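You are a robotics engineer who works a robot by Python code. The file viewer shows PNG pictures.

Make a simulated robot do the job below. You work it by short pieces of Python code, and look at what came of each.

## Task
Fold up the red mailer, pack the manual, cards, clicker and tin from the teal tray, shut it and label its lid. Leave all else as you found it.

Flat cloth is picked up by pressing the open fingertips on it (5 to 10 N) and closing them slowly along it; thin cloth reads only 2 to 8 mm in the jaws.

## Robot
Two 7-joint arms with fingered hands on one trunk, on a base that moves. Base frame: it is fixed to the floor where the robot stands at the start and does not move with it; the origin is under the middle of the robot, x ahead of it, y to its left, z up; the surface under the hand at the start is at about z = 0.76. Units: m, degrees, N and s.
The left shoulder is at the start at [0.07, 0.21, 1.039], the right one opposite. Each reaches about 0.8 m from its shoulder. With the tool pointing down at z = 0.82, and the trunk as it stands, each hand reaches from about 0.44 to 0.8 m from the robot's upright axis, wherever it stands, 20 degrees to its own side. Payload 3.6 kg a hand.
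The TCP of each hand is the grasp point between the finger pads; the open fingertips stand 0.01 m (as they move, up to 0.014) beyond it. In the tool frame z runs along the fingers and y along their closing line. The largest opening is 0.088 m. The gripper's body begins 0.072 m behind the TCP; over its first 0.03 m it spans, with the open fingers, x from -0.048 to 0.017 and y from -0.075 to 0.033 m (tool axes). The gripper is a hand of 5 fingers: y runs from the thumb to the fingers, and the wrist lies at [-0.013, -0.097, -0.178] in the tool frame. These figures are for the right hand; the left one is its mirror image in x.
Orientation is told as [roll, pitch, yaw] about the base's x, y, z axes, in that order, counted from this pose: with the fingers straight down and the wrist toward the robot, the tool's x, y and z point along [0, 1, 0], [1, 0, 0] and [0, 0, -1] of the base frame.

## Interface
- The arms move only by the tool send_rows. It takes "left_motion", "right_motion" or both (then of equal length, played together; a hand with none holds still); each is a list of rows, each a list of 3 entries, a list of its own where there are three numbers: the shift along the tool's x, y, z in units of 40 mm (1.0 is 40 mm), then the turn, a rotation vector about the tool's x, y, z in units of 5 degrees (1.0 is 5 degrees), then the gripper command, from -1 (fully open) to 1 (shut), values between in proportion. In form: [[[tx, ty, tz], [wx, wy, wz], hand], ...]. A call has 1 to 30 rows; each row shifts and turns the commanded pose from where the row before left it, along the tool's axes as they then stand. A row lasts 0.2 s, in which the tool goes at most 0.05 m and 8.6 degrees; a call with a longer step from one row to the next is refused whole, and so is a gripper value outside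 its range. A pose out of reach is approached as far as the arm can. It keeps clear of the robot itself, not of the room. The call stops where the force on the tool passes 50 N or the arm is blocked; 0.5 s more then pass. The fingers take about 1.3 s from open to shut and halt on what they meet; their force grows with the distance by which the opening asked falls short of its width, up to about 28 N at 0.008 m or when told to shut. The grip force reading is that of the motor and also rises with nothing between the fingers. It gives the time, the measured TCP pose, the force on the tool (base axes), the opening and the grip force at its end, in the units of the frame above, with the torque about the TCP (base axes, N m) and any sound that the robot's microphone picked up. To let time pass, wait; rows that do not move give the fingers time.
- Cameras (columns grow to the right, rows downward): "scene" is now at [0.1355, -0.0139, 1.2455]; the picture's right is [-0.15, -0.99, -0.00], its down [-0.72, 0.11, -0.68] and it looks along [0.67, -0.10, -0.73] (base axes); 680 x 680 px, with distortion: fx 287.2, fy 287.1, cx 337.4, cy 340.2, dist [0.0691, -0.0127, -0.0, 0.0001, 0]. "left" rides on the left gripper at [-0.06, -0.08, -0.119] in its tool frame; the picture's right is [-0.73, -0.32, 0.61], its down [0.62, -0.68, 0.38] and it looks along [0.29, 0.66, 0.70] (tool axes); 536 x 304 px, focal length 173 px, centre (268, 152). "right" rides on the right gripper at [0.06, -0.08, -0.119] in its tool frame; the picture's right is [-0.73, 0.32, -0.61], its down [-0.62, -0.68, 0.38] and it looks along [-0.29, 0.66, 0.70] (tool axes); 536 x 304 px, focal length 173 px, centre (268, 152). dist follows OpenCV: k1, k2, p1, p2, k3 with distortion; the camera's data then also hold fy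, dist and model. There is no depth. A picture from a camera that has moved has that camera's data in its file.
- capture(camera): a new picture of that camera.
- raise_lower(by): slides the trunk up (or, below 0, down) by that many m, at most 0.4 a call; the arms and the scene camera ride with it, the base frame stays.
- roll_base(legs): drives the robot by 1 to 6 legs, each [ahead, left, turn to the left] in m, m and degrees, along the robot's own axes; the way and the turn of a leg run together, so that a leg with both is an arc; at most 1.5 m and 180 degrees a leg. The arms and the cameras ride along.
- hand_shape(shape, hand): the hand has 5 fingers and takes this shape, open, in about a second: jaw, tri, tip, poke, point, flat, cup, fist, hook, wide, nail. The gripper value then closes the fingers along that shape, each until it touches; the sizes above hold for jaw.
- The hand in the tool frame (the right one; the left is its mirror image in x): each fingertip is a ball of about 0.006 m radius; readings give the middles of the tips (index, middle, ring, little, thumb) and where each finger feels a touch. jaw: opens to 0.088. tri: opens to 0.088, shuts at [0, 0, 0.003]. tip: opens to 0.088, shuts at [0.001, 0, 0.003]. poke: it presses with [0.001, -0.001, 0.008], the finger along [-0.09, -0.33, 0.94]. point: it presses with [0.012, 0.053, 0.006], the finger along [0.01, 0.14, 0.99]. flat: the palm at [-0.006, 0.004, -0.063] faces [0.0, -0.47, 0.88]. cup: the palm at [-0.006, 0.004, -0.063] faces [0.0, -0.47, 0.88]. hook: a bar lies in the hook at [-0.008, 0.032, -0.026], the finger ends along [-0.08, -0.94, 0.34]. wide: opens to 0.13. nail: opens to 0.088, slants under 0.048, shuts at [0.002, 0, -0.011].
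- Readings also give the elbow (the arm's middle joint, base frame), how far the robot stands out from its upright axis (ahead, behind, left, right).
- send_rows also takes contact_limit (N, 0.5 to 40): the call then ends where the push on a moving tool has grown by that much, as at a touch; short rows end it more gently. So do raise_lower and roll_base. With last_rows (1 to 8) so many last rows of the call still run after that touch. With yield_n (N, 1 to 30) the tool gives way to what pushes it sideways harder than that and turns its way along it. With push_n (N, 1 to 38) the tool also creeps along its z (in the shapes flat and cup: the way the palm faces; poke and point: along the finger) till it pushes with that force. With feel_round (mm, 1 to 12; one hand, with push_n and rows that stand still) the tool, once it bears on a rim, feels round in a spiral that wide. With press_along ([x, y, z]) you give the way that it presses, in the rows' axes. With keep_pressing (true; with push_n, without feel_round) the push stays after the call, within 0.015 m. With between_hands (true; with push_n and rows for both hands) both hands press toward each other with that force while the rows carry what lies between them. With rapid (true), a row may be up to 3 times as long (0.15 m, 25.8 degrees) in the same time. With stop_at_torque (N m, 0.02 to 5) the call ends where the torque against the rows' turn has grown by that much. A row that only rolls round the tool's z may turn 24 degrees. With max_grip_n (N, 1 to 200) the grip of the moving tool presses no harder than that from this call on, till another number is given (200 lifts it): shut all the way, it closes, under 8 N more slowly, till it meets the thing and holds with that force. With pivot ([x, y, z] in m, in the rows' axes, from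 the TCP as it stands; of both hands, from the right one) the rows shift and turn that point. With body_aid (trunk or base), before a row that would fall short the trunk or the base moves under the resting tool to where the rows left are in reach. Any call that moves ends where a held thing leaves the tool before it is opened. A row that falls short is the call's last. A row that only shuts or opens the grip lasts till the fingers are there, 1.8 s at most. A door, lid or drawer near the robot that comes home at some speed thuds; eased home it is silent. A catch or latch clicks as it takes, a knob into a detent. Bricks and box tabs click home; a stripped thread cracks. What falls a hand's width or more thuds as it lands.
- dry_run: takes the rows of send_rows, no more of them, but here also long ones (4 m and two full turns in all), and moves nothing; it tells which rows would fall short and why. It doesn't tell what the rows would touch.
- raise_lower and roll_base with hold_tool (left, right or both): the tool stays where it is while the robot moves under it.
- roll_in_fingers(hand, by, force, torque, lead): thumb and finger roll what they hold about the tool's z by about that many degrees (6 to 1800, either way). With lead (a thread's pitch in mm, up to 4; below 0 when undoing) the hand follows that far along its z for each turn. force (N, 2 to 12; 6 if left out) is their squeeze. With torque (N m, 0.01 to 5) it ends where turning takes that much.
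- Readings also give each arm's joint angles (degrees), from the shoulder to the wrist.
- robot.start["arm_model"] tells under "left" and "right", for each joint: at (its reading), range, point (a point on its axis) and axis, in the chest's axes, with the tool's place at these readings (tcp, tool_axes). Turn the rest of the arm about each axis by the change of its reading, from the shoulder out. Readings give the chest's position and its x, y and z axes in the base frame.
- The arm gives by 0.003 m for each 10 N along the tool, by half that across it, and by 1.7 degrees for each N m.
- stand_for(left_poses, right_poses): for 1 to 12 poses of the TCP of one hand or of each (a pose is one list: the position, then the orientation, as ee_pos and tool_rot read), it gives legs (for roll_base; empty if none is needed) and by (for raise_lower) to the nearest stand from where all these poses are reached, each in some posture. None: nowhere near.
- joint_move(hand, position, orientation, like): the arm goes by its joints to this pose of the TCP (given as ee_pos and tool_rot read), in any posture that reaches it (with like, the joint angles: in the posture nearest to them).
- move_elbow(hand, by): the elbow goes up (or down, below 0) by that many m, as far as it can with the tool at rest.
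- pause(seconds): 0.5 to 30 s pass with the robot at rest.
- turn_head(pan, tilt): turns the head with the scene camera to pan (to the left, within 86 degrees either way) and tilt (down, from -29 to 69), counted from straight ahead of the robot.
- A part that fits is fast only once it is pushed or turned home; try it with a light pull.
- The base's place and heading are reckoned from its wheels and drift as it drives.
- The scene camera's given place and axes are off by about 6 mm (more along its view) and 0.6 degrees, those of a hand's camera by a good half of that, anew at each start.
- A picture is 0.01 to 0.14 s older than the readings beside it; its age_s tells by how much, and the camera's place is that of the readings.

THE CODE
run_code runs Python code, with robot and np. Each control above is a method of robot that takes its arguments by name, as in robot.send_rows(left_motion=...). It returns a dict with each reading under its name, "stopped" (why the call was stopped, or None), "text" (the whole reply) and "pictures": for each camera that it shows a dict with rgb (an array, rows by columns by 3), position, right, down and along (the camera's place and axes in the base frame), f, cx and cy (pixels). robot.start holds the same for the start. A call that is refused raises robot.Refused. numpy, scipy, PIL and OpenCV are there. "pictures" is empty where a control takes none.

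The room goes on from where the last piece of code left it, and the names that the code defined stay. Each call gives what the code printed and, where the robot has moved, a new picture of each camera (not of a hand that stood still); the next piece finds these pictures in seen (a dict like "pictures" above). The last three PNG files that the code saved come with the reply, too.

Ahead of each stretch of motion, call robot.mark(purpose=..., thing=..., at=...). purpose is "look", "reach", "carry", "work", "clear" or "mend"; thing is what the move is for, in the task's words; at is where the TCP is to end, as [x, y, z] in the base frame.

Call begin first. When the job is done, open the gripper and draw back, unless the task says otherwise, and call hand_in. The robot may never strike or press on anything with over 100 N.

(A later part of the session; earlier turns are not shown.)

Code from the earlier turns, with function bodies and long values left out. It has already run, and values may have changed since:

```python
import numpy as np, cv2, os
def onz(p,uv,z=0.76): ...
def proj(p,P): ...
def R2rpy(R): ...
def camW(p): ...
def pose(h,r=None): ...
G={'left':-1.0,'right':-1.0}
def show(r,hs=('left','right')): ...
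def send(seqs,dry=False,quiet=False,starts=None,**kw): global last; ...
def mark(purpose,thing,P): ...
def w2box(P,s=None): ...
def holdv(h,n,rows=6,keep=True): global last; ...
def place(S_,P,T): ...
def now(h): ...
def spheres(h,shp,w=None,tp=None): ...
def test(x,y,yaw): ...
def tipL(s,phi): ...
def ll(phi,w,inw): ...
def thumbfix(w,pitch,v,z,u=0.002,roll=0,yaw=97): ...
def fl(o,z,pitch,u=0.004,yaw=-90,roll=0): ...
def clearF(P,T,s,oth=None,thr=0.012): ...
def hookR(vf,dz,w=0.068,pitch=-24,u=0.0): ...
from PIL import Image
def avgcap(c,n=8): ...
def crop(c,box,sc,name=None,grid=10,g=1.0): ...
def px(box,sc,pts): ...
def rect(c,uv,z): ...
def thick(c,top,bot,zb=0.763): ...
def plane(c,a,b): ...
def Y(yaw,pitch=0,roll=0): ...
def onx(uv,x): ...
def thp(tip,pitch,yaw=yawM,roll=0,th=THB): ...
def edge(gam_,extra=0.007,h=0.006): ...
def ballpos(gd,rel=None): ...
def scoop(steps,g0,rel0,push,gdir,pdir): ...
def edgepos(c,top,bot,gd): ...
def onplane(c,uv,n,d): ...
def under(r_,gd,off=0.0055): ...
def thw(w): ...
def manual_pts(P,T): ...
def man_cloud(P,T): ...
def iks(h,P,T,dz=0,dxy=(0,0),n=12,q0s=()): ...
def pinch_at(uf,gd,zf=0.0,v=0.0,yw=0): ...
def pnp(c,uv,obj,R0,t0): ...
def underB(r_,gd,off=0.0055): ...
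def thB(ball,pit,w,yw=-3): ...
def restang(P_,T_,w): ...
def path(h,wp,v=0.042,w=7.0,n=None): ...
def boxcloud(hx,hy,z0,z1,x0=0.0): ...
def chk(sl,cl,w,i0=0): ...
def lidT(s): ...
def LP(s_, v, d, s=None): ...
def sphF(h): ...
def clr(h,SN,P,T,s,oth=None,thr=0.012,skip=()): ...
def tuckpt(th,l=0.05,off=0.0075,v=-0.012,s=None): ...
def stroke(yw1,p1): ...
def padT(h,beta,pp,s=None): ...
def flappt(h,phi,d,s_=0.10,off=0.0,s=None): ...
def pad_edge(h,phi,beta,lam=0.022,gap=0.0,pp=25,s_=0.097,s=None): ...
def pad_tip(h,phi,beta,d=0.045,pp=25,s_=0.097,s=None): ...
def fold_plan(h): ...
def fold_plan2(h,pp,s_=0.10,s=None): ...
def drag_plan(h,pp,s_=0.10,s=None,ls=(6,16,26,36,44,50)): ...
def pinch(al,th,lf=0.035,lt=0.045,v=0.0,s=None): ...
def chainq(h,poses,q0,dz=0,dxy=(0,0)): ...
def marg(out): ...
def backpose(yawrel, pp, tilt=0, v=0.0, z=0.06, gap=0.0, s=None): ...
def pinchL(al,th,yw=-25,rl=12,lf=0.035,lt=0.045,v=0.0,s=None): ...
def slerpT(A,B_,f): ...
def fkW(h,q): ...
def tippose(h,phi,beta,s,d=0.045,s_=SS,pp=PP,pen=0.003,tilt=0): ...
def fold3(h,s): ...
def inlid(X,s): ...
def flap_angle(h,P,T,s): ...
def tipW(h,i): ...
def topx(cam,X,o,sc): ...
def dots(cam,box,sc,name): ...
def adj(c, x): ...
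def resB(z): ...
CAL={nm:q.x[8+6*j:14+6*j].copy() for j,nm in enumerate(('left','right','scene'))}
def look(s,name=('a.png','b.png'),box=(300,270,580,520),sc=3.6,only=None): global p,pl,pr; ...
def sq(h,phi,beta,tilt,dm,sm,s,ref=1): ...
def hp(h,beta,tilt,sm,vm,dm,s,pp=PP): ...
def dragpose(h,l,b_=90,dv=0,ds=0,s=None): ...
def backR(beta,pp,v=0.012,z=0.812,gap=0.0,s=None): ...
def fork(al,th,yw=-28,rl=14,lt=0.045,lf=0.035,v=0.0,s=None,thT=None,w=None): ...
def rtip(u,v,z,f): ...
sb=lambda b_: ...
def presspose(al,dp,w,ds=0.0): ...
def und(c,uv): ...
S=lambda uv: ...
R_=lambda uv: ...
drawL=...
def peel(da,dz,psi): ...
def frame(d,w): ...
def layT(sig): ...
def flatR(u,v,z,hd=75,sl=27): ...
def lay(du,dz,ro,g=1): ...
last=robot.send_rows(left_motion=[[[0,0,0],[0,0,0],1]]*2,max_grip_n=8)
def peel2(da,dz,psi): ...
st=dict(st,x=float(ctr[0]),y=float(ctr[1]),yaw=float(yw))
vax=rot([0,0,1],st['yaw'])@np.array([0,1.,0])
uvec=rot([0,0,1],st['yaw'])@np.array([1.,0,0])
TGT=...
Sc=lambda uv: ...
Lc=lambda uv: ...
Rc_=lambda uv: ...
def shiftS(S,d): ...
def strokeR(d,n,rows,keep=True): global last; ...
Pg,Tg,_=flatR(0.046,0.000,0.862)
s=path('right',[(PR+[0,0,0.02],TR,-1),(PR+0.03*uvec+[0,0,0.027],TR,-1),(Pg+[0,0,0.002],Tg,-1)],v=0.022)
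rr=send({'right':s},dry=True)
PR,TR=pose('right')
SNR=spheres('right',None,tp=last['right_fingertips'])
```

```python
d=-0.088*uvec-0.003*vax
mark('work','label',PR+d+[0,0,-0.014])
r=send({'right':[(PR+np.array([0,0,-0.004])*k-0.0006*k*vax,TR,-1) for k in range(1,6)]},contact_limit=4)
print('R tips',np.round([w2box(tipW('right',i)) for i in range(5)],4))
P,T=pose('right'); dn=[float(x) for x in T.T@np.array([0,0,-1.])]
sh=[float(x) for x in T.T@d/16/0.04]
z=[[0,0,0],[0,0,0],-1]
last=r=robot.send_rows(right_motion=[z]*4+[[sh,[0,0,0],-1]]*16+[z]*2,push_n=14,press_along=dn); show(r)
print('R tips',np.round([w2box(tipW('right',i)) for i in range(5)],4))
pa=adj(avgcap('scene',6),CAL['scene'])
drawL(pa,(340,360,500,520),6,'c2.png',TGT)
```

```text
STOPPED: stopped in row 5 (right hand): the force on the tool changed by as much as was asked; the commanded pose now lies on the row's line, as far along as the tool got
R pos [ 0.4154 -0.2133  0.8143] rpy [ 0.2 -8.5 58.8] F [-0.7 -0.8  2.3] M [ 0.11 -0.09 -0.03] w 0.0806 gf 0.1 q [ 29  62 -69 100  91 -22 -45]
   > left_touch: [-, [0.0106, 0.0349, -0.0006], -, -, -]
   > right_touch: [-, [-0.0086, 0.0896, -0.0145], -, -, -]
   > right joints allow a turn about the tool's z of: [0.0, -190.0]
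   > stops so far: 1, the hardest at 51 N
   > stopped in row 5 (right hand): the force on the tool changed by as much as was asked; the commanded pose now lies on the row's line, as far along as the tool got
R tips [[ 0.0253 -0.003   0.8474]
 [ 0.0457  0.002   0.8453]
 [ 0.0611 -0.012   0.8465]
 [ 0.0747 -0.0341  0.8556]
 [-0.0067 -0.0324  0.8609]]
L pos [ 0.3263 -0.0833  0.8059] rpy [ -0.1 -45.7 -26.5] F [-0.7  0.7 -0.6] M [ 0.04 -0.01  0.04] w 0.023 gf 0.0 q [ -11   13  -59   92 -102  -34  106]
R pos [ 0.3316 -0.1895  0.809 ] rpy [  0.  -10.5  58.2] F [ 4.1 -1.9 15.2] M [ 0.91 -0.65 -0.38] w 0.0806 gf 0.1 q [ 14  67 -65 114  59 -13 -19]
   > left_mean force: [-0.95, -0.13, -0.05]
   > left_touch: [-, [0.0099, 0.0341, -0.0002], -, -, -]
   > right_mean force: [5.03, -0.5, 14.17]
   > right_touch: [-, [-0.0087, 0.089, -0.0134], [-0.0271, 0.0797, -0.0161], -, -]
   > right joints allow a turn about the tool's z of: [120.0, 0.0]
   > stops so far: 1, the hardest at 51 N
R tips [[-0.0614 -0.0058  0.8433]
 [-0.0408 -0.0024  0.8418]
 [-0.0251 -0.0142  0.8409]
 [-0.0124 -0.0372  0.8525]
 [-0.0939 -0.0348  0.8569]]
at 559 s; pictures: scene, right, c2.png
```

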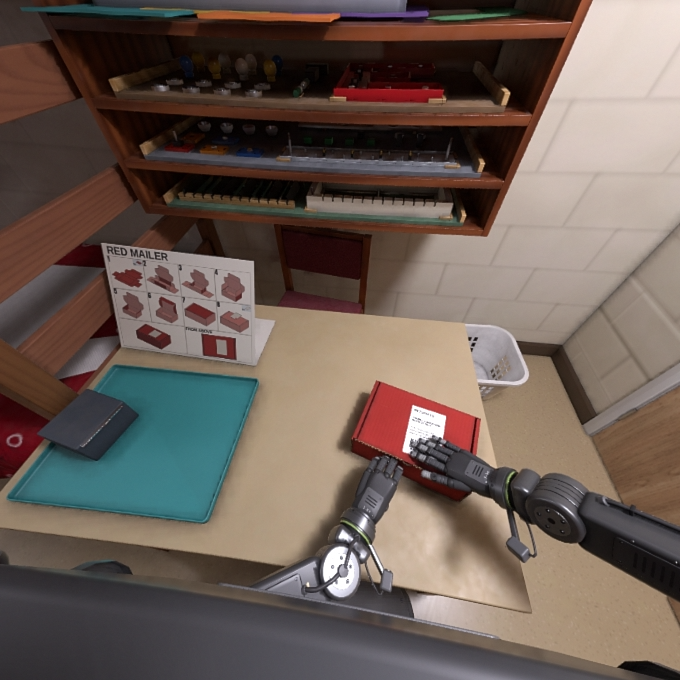

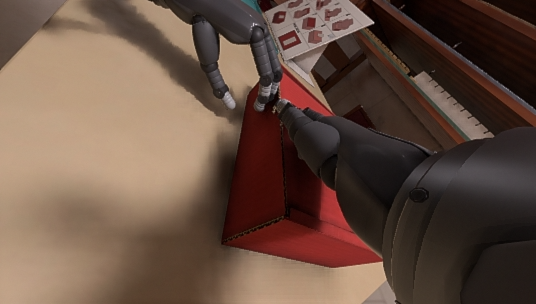

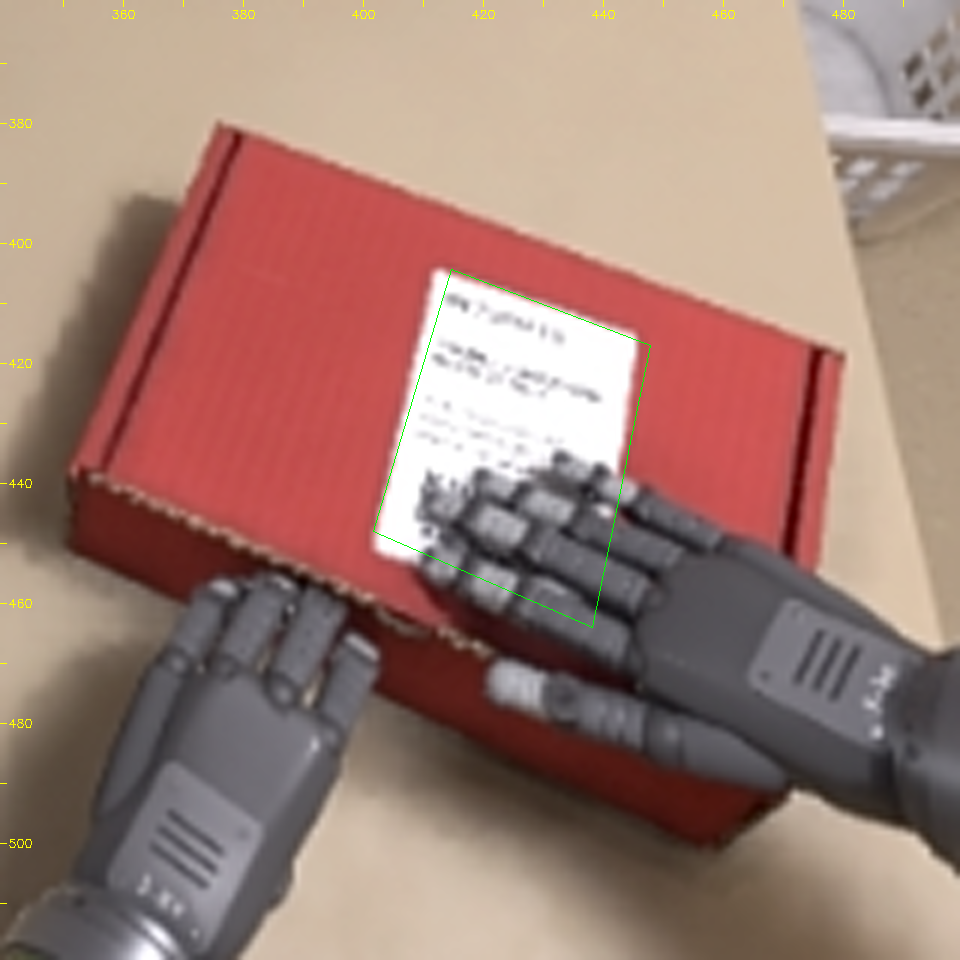

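```python
PL,TL=pose('left'); PR,TR=pose('right'); g=G['left']
TLe=Y(-15,-46); PLe=np.array([0.32,0.06,0.94]); PRe=np.array([0.335,-0.29,0.93])
wl=[(PL-0.022*uvec+[0,0,0.006],TL,g),(PL-0.036*uvec+0.035*vax+[0,0,0.055],TL,g-0.4),(PLe,TLe,-1)]
wr=[(PR+[0,0,0.025],TR,-1),(PR+[0,-0.025,0.07],TR,-1),(PRe,TR,-1)]
sl=path('left',wl,v=0.025); sr=path('right',wr,v=0.025); n=max(len(sl),len(sr))
sl=path('left',wl,v=0.025,n=n); sr=path('right',wr,v=0.025,n=n); print(len(sl),len(sr))
SNR=spheres('right',None,tp=last['right_fingertips'])
for a_,b_ in zip(sl,sr):
    w=(1-a_[2])/2*0.088
    print(np.round(w2box(a_[0]),3),round(w,3),clr('left',spheres('left','jaw',w),a_[0],a_[1],st,oth=(place(SNR[0],b_[0],b_[1]),SNR[1]),thr=0.015),clr('right',SNR,b_[0],b_[1],st,thr=0.01))
rr=send({'left':sl,'right':sr},dry=True)
```

```text
11 11
[-0.12   0.018  0.808] 0.024 ['f:f2_6 15', 'HAND f0_4-th_10 34'] ['lid:f2_8 4']
[-0.131  0.023  0.817] 0.027 [] []
[-0.136  0.035  0.835] 0.033 [] []
[-0.141  0.05   0.856] 0.04 [] []
[-0.146  0.064  0.872] 0.047 [] []
[-0.149  0.08   0.887] 0.055 [] []
[-0.151  0.096  0.901] 0.063 [] []
[-0.153  0.114  0.914] 0.071 [] []
[-0.154  0.133  0.927] 0.079 [] []
[-0.154  0.148  0.936] 0.085 [] []
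[-0.154  0.155  0.94 ] 0.088 [] []
every row is in reach
left fingertips at the last pose, as now bent (base frame): [[0.36, -0.168, 0.951], [0.362, -0.154, 0.951], [0.362, -0.14, 0.953], [0.358, -0.126, 0.961], [0.335, -0.159, 0.924]]
right fingertips at the last pose, as now bent (base frame): [[0.43, -0.429, 0.957], [0.451, -0.428, 0.955], [0.464, -0.443, 0.955], [0.475, -0.467, 0.967], [0.394, -0.452, 0.972]]
at 559 s; pictures: scene
```

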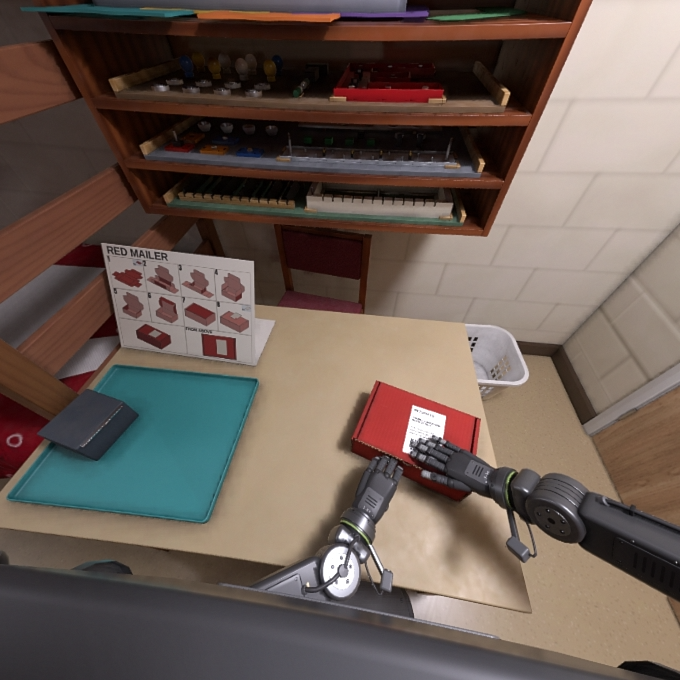

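```python
print('right wall foot (W):',np.round(onz(pa,(600,430),0.0),2) if True else None)
mark('clear','red mailer',PRe)
r=send({'left':sl,'right':sr})
pa=adj(avgcap('scene',8),CAL['scene']); pr=adj(avgcap('right',6),CAL['right']); pl=adj(avgcap('left',6),CAL['left'])
drawL(pa,(340,360,500,520),6,'c2.png',TGT)
crop(pl,(130,90,500,304),3,'c3.png',g=0.7)
crop(pr,(100,20,400,230),4,'c4.png',g=0.7)
```

```text
right wall foot (W): [[ 0.94 -1.22  0.  ]]
L pos [0.3206 0.0602 0.9401] rpy [  0.  -46.1 -15.2] F [ 0.2  0.6 -0.4] M [ 0.01 -0.01 -0.01] w 0.0813 gf 0.0 q [-30  31 -43 133 -77 -37  79]
R pos [ 0.3365 -0.2892  0.926 ] rpy [ 0.3 -8.2 58.6] F [0.3 0.2 0.1] M [-0.01 -0.02  0.  ] w 0.0806 gf 0.1 q [ 21  93 -62 123 119 -19 -64]
   > left joints allow a turn about the tool's z of: [240.0, -60.0]
   > right joints allow a turn about the tool's z of: [0.0, -200.0]
   > stops so far: 1, the hardest at 51 N
at 578 s; pictures: scene, right, left, c2.png, c3.png, c4.png
```

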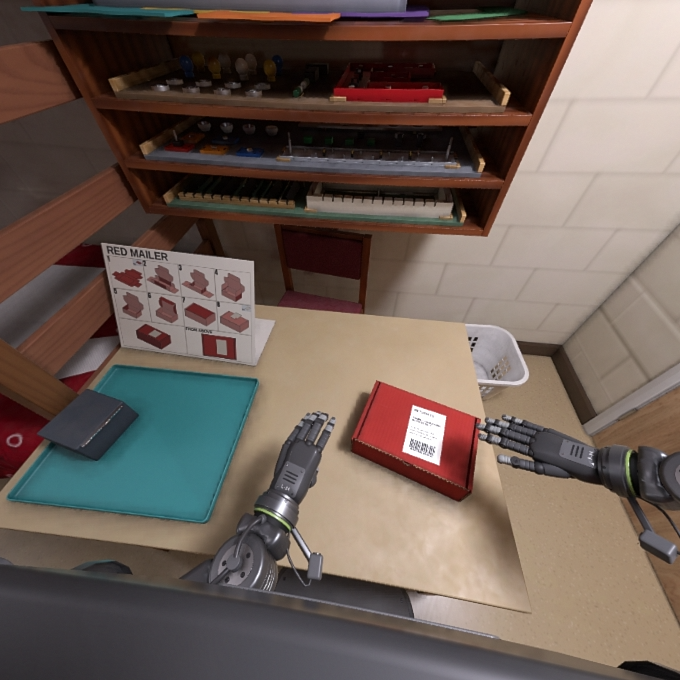

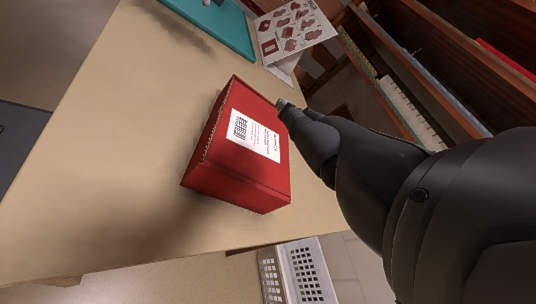

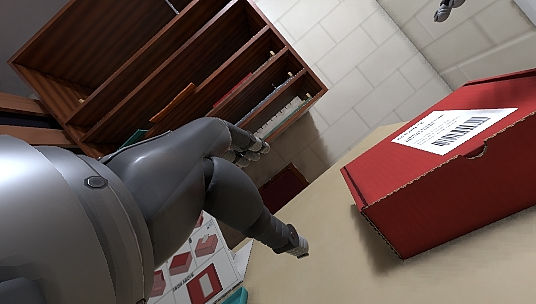

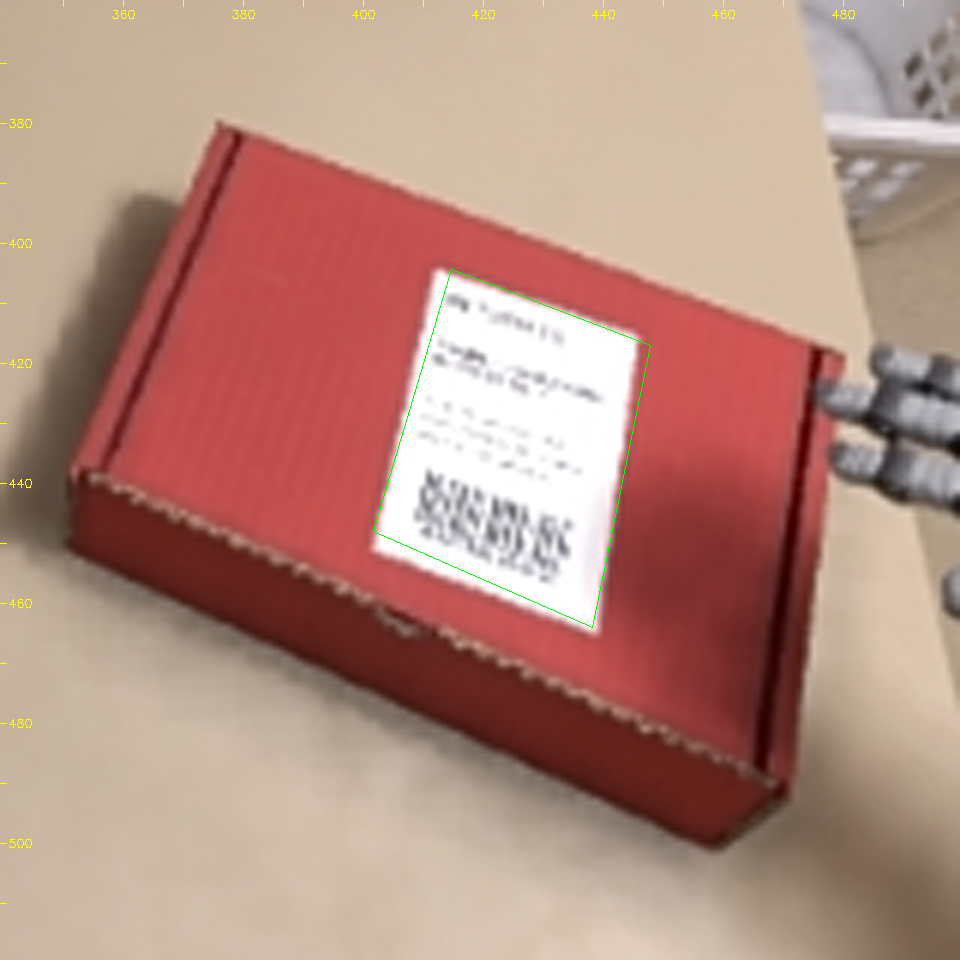

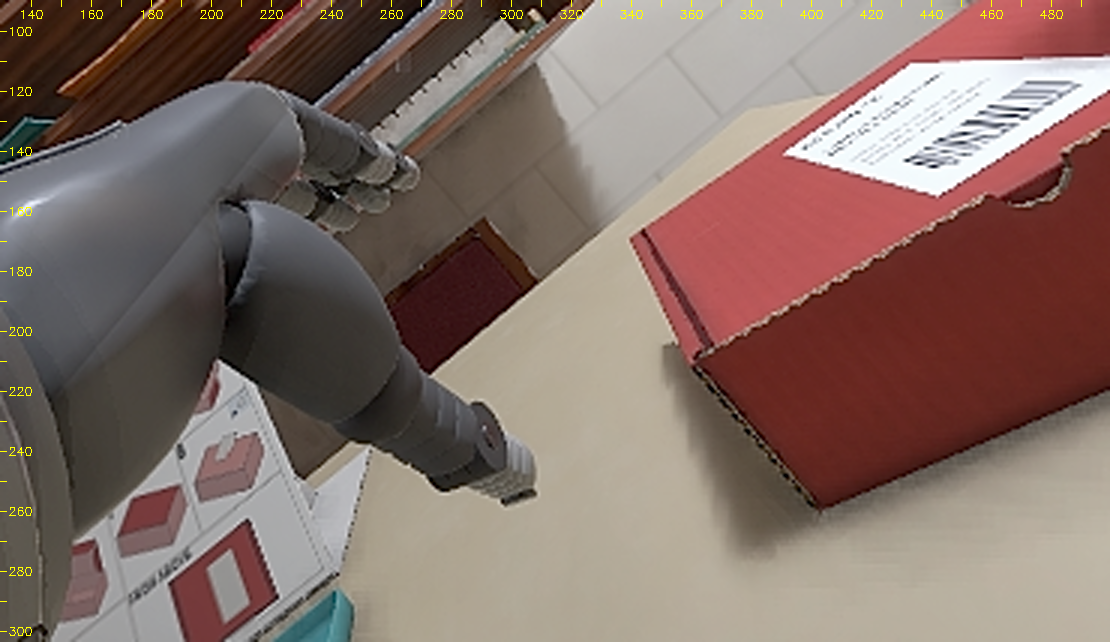

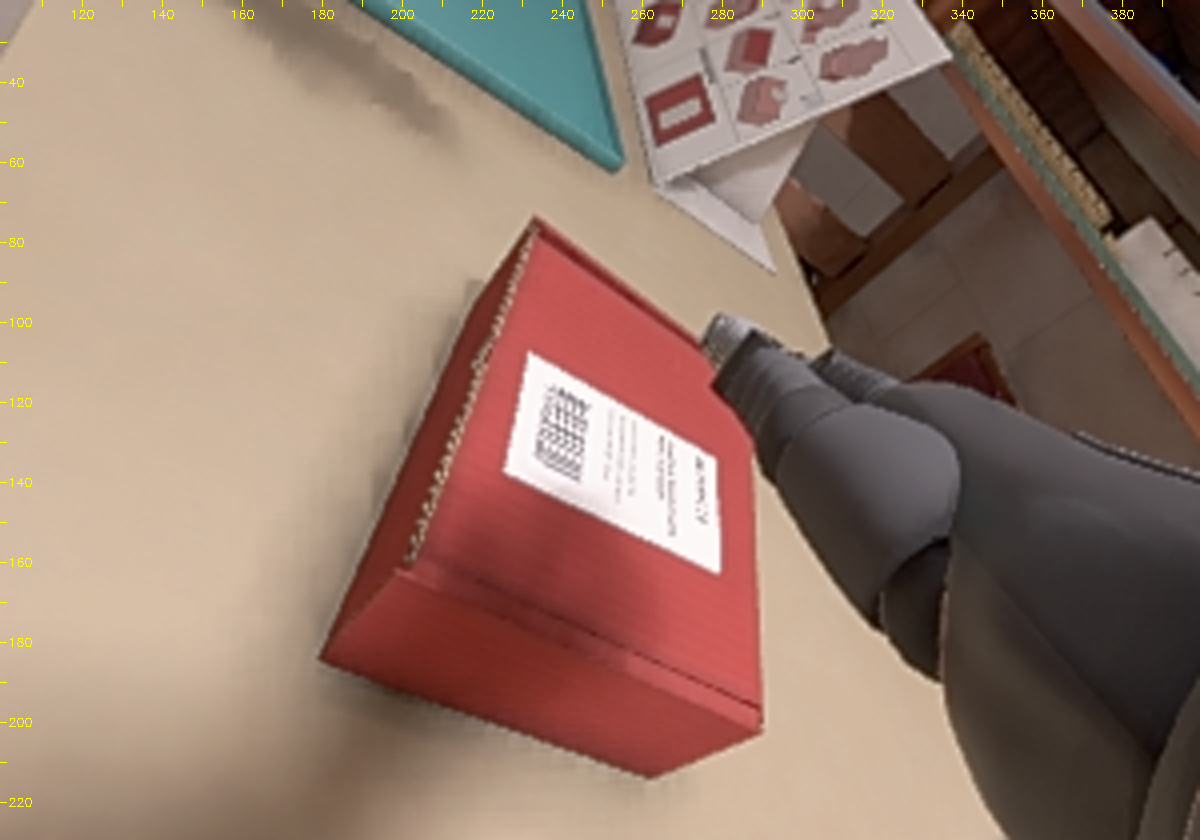

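```python
cs=[(411.6,404.0),(445.6,415.2),(439.0,464.6),(401.3,450.8)]
Q=np.array([w2box(onz(pa,c_,0.838)[0]) for c_ in cs]); print(np.round(Q,4),'centre',np.round(Q.mean(0),4))
e=(Q[0]+Q[1]-Q[2]-Q[3])/2; print('angle',np.degrees(np.arctan2(e[1],e[0])))
s0=robot.start['pictures']['scene']; print({k:(v if k!='rgb' else v.shape) for k,v in s0.items()})
Image.fromarray(np.hstack([s0['rgb'],pa['rgb']])).save('c2.png')
crop(pa,(90,235,290,375),6,'c3.png')
```

```text
[[ 0.0538  0.0249  0.838 ]
 [ 0.0584 -0.0525  0.838 ]
 [-0.0565 -0.0597  0.838 ]
 [-0.062   0.0173  0.838 ]] centre [-0.0016 -0.0175  0.838 ]
angle 3.6785038007594792
{'position': array([ 0.1355, -0.0139,  1.2455]), 'right': array([-0.1543, -0.988 , -0.0005]), 'down': array([-0.7243,  0.1134, -0.6801]), 'along': array([ 0.6721, -0.1046, -0.7331]), 'f': 287.2, 'cx': 337.4, 'cy': 340.2, 'fy': 287.1, 'dist': array([ 0.0691, -0.0127, -0.    ,  0.0001,  0.    ]), 'model': 'radial', 'age_s': 0.04, 'rgb': (680, 680, 3)}
at 578 s; pictures: c2.png, c3.png
```

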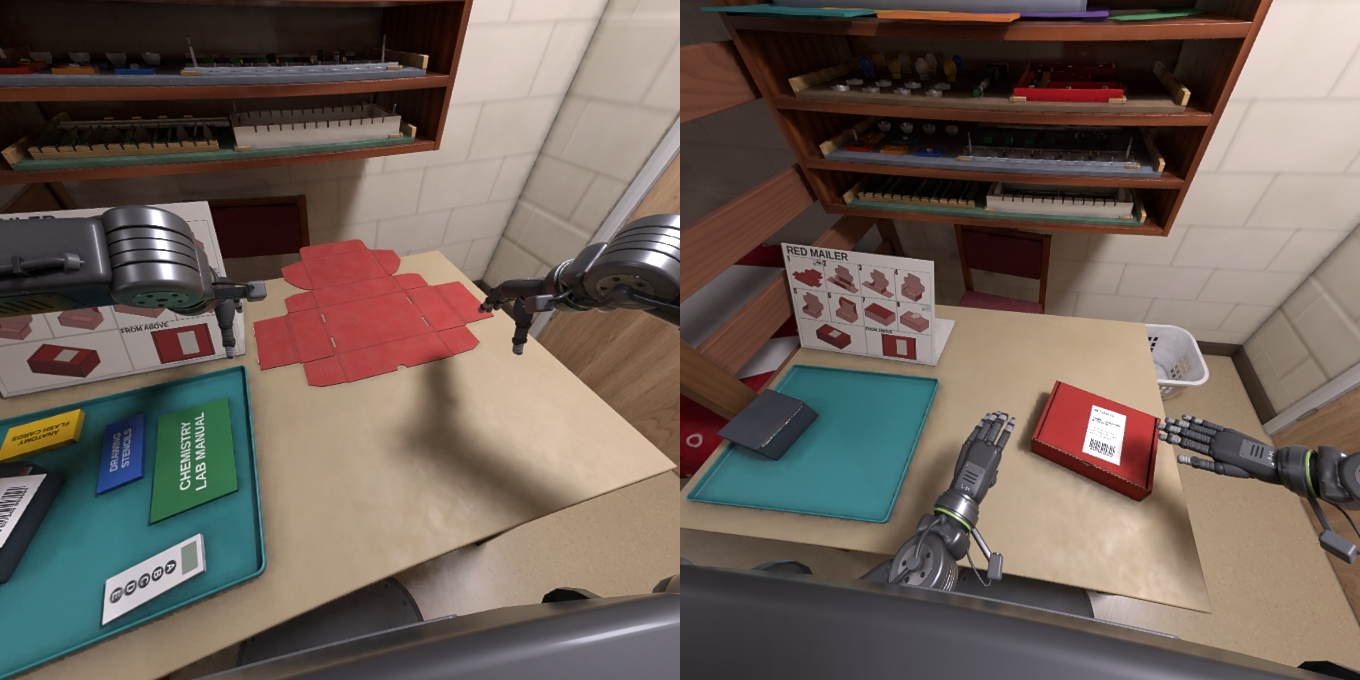

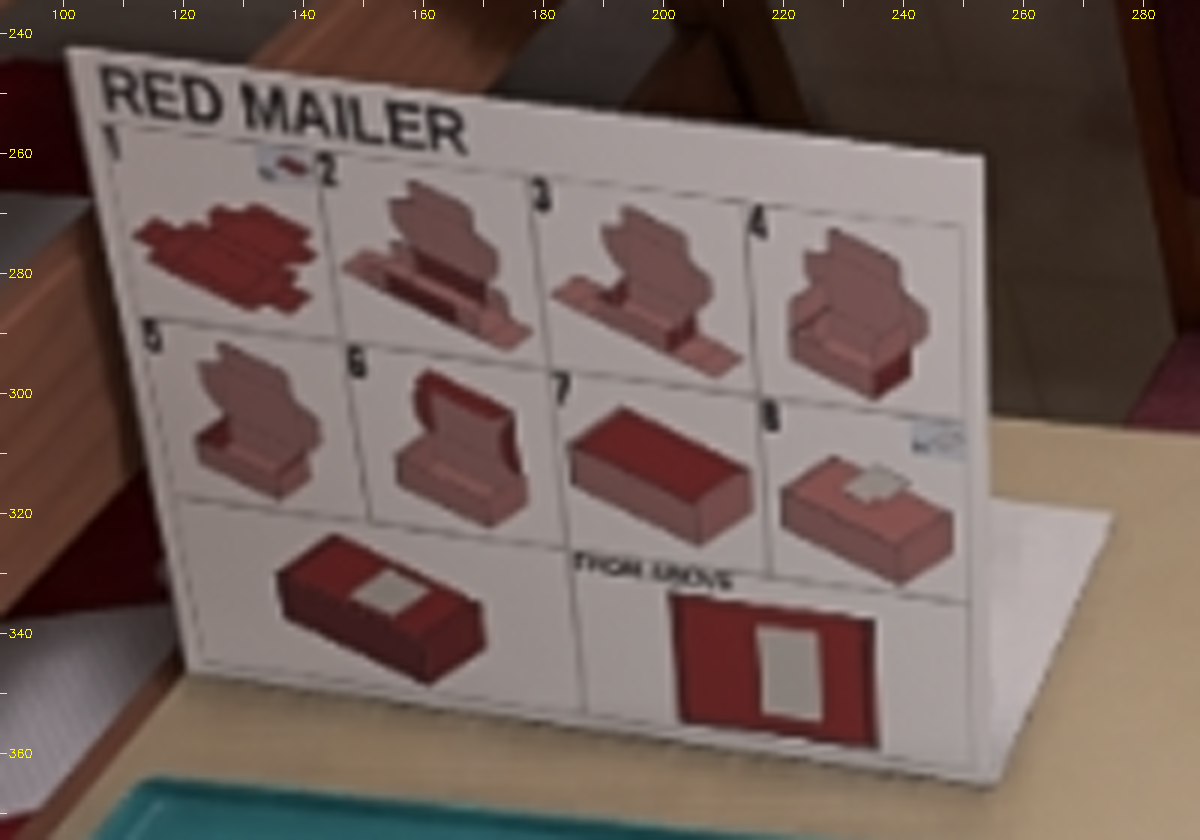

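```python
c0=adj(camW(s0),CAL['scene'])
for n,a_,b_,z in (('tray near right',(263,573),(207,521),0.775),('tray far right',(245,366),(260,379),0.775),('board foot right',(232,357),(255,365),0.761),('table near right',(676,469),(530,612),0.7595),('table far right',(441,250),(466,324),0.7595)):
    A0=onz(c0,a_,z)[0]; A1=onz(pa,b_,z)[0]; print(n,np.round(A0[:2],3),np.round(A1[:2],3),'moved',np.round(np.linalg.norm(A1-A0),3))
def rect(c,z):
    xs=np.linspace(0.7,0.1,600); ys=np.linspace(0.8,0.2,600); X,Yy=np.meshgrid(xs,ys,indexing='ij')
    uv=proj(c,np.c_[X.ravel(),Yy.ravel(),np.full(X.size,z)]).reshape(600,600,2).astype(np.float32)
    return cv2.remap(c['rgb'],uv[...,0],uv[...,1],cv2.INTER_LINEAR)
Image.fromarray(np.hstack([rect(c0,0.77),rect(pa,0.77)])).save('c2.png')
```

```text
tray near right [0.202 0.305] [0.206 0.28 ] moved 0.025
tray far right [0.537 0.305] [0.54 0.28] moved 0.025
board foot right [0.583 0.332] [0.594 0.316] moved 0.02
table near right [ 0.156 -0.316] [ 0.16  -0.321] moved 0.007
table far right [ 0.845 -0.326] [ 0.846 -0.326] moved 0.001
at 578 s; pictures: c2.png
```

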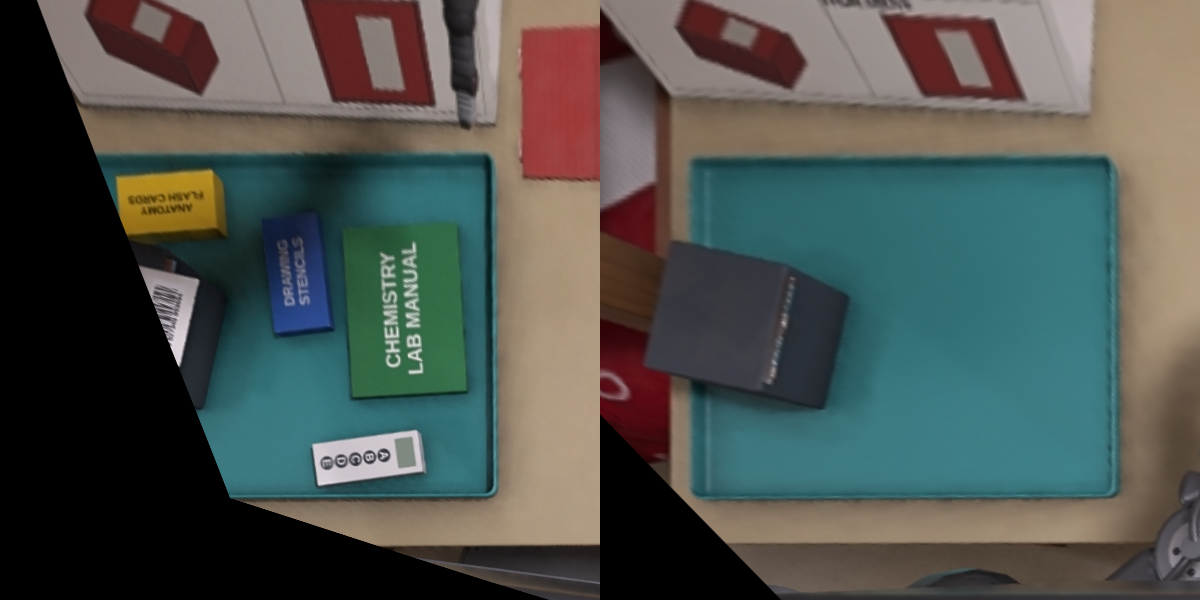

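Request:
hand_in()

```text
Handed in.
```

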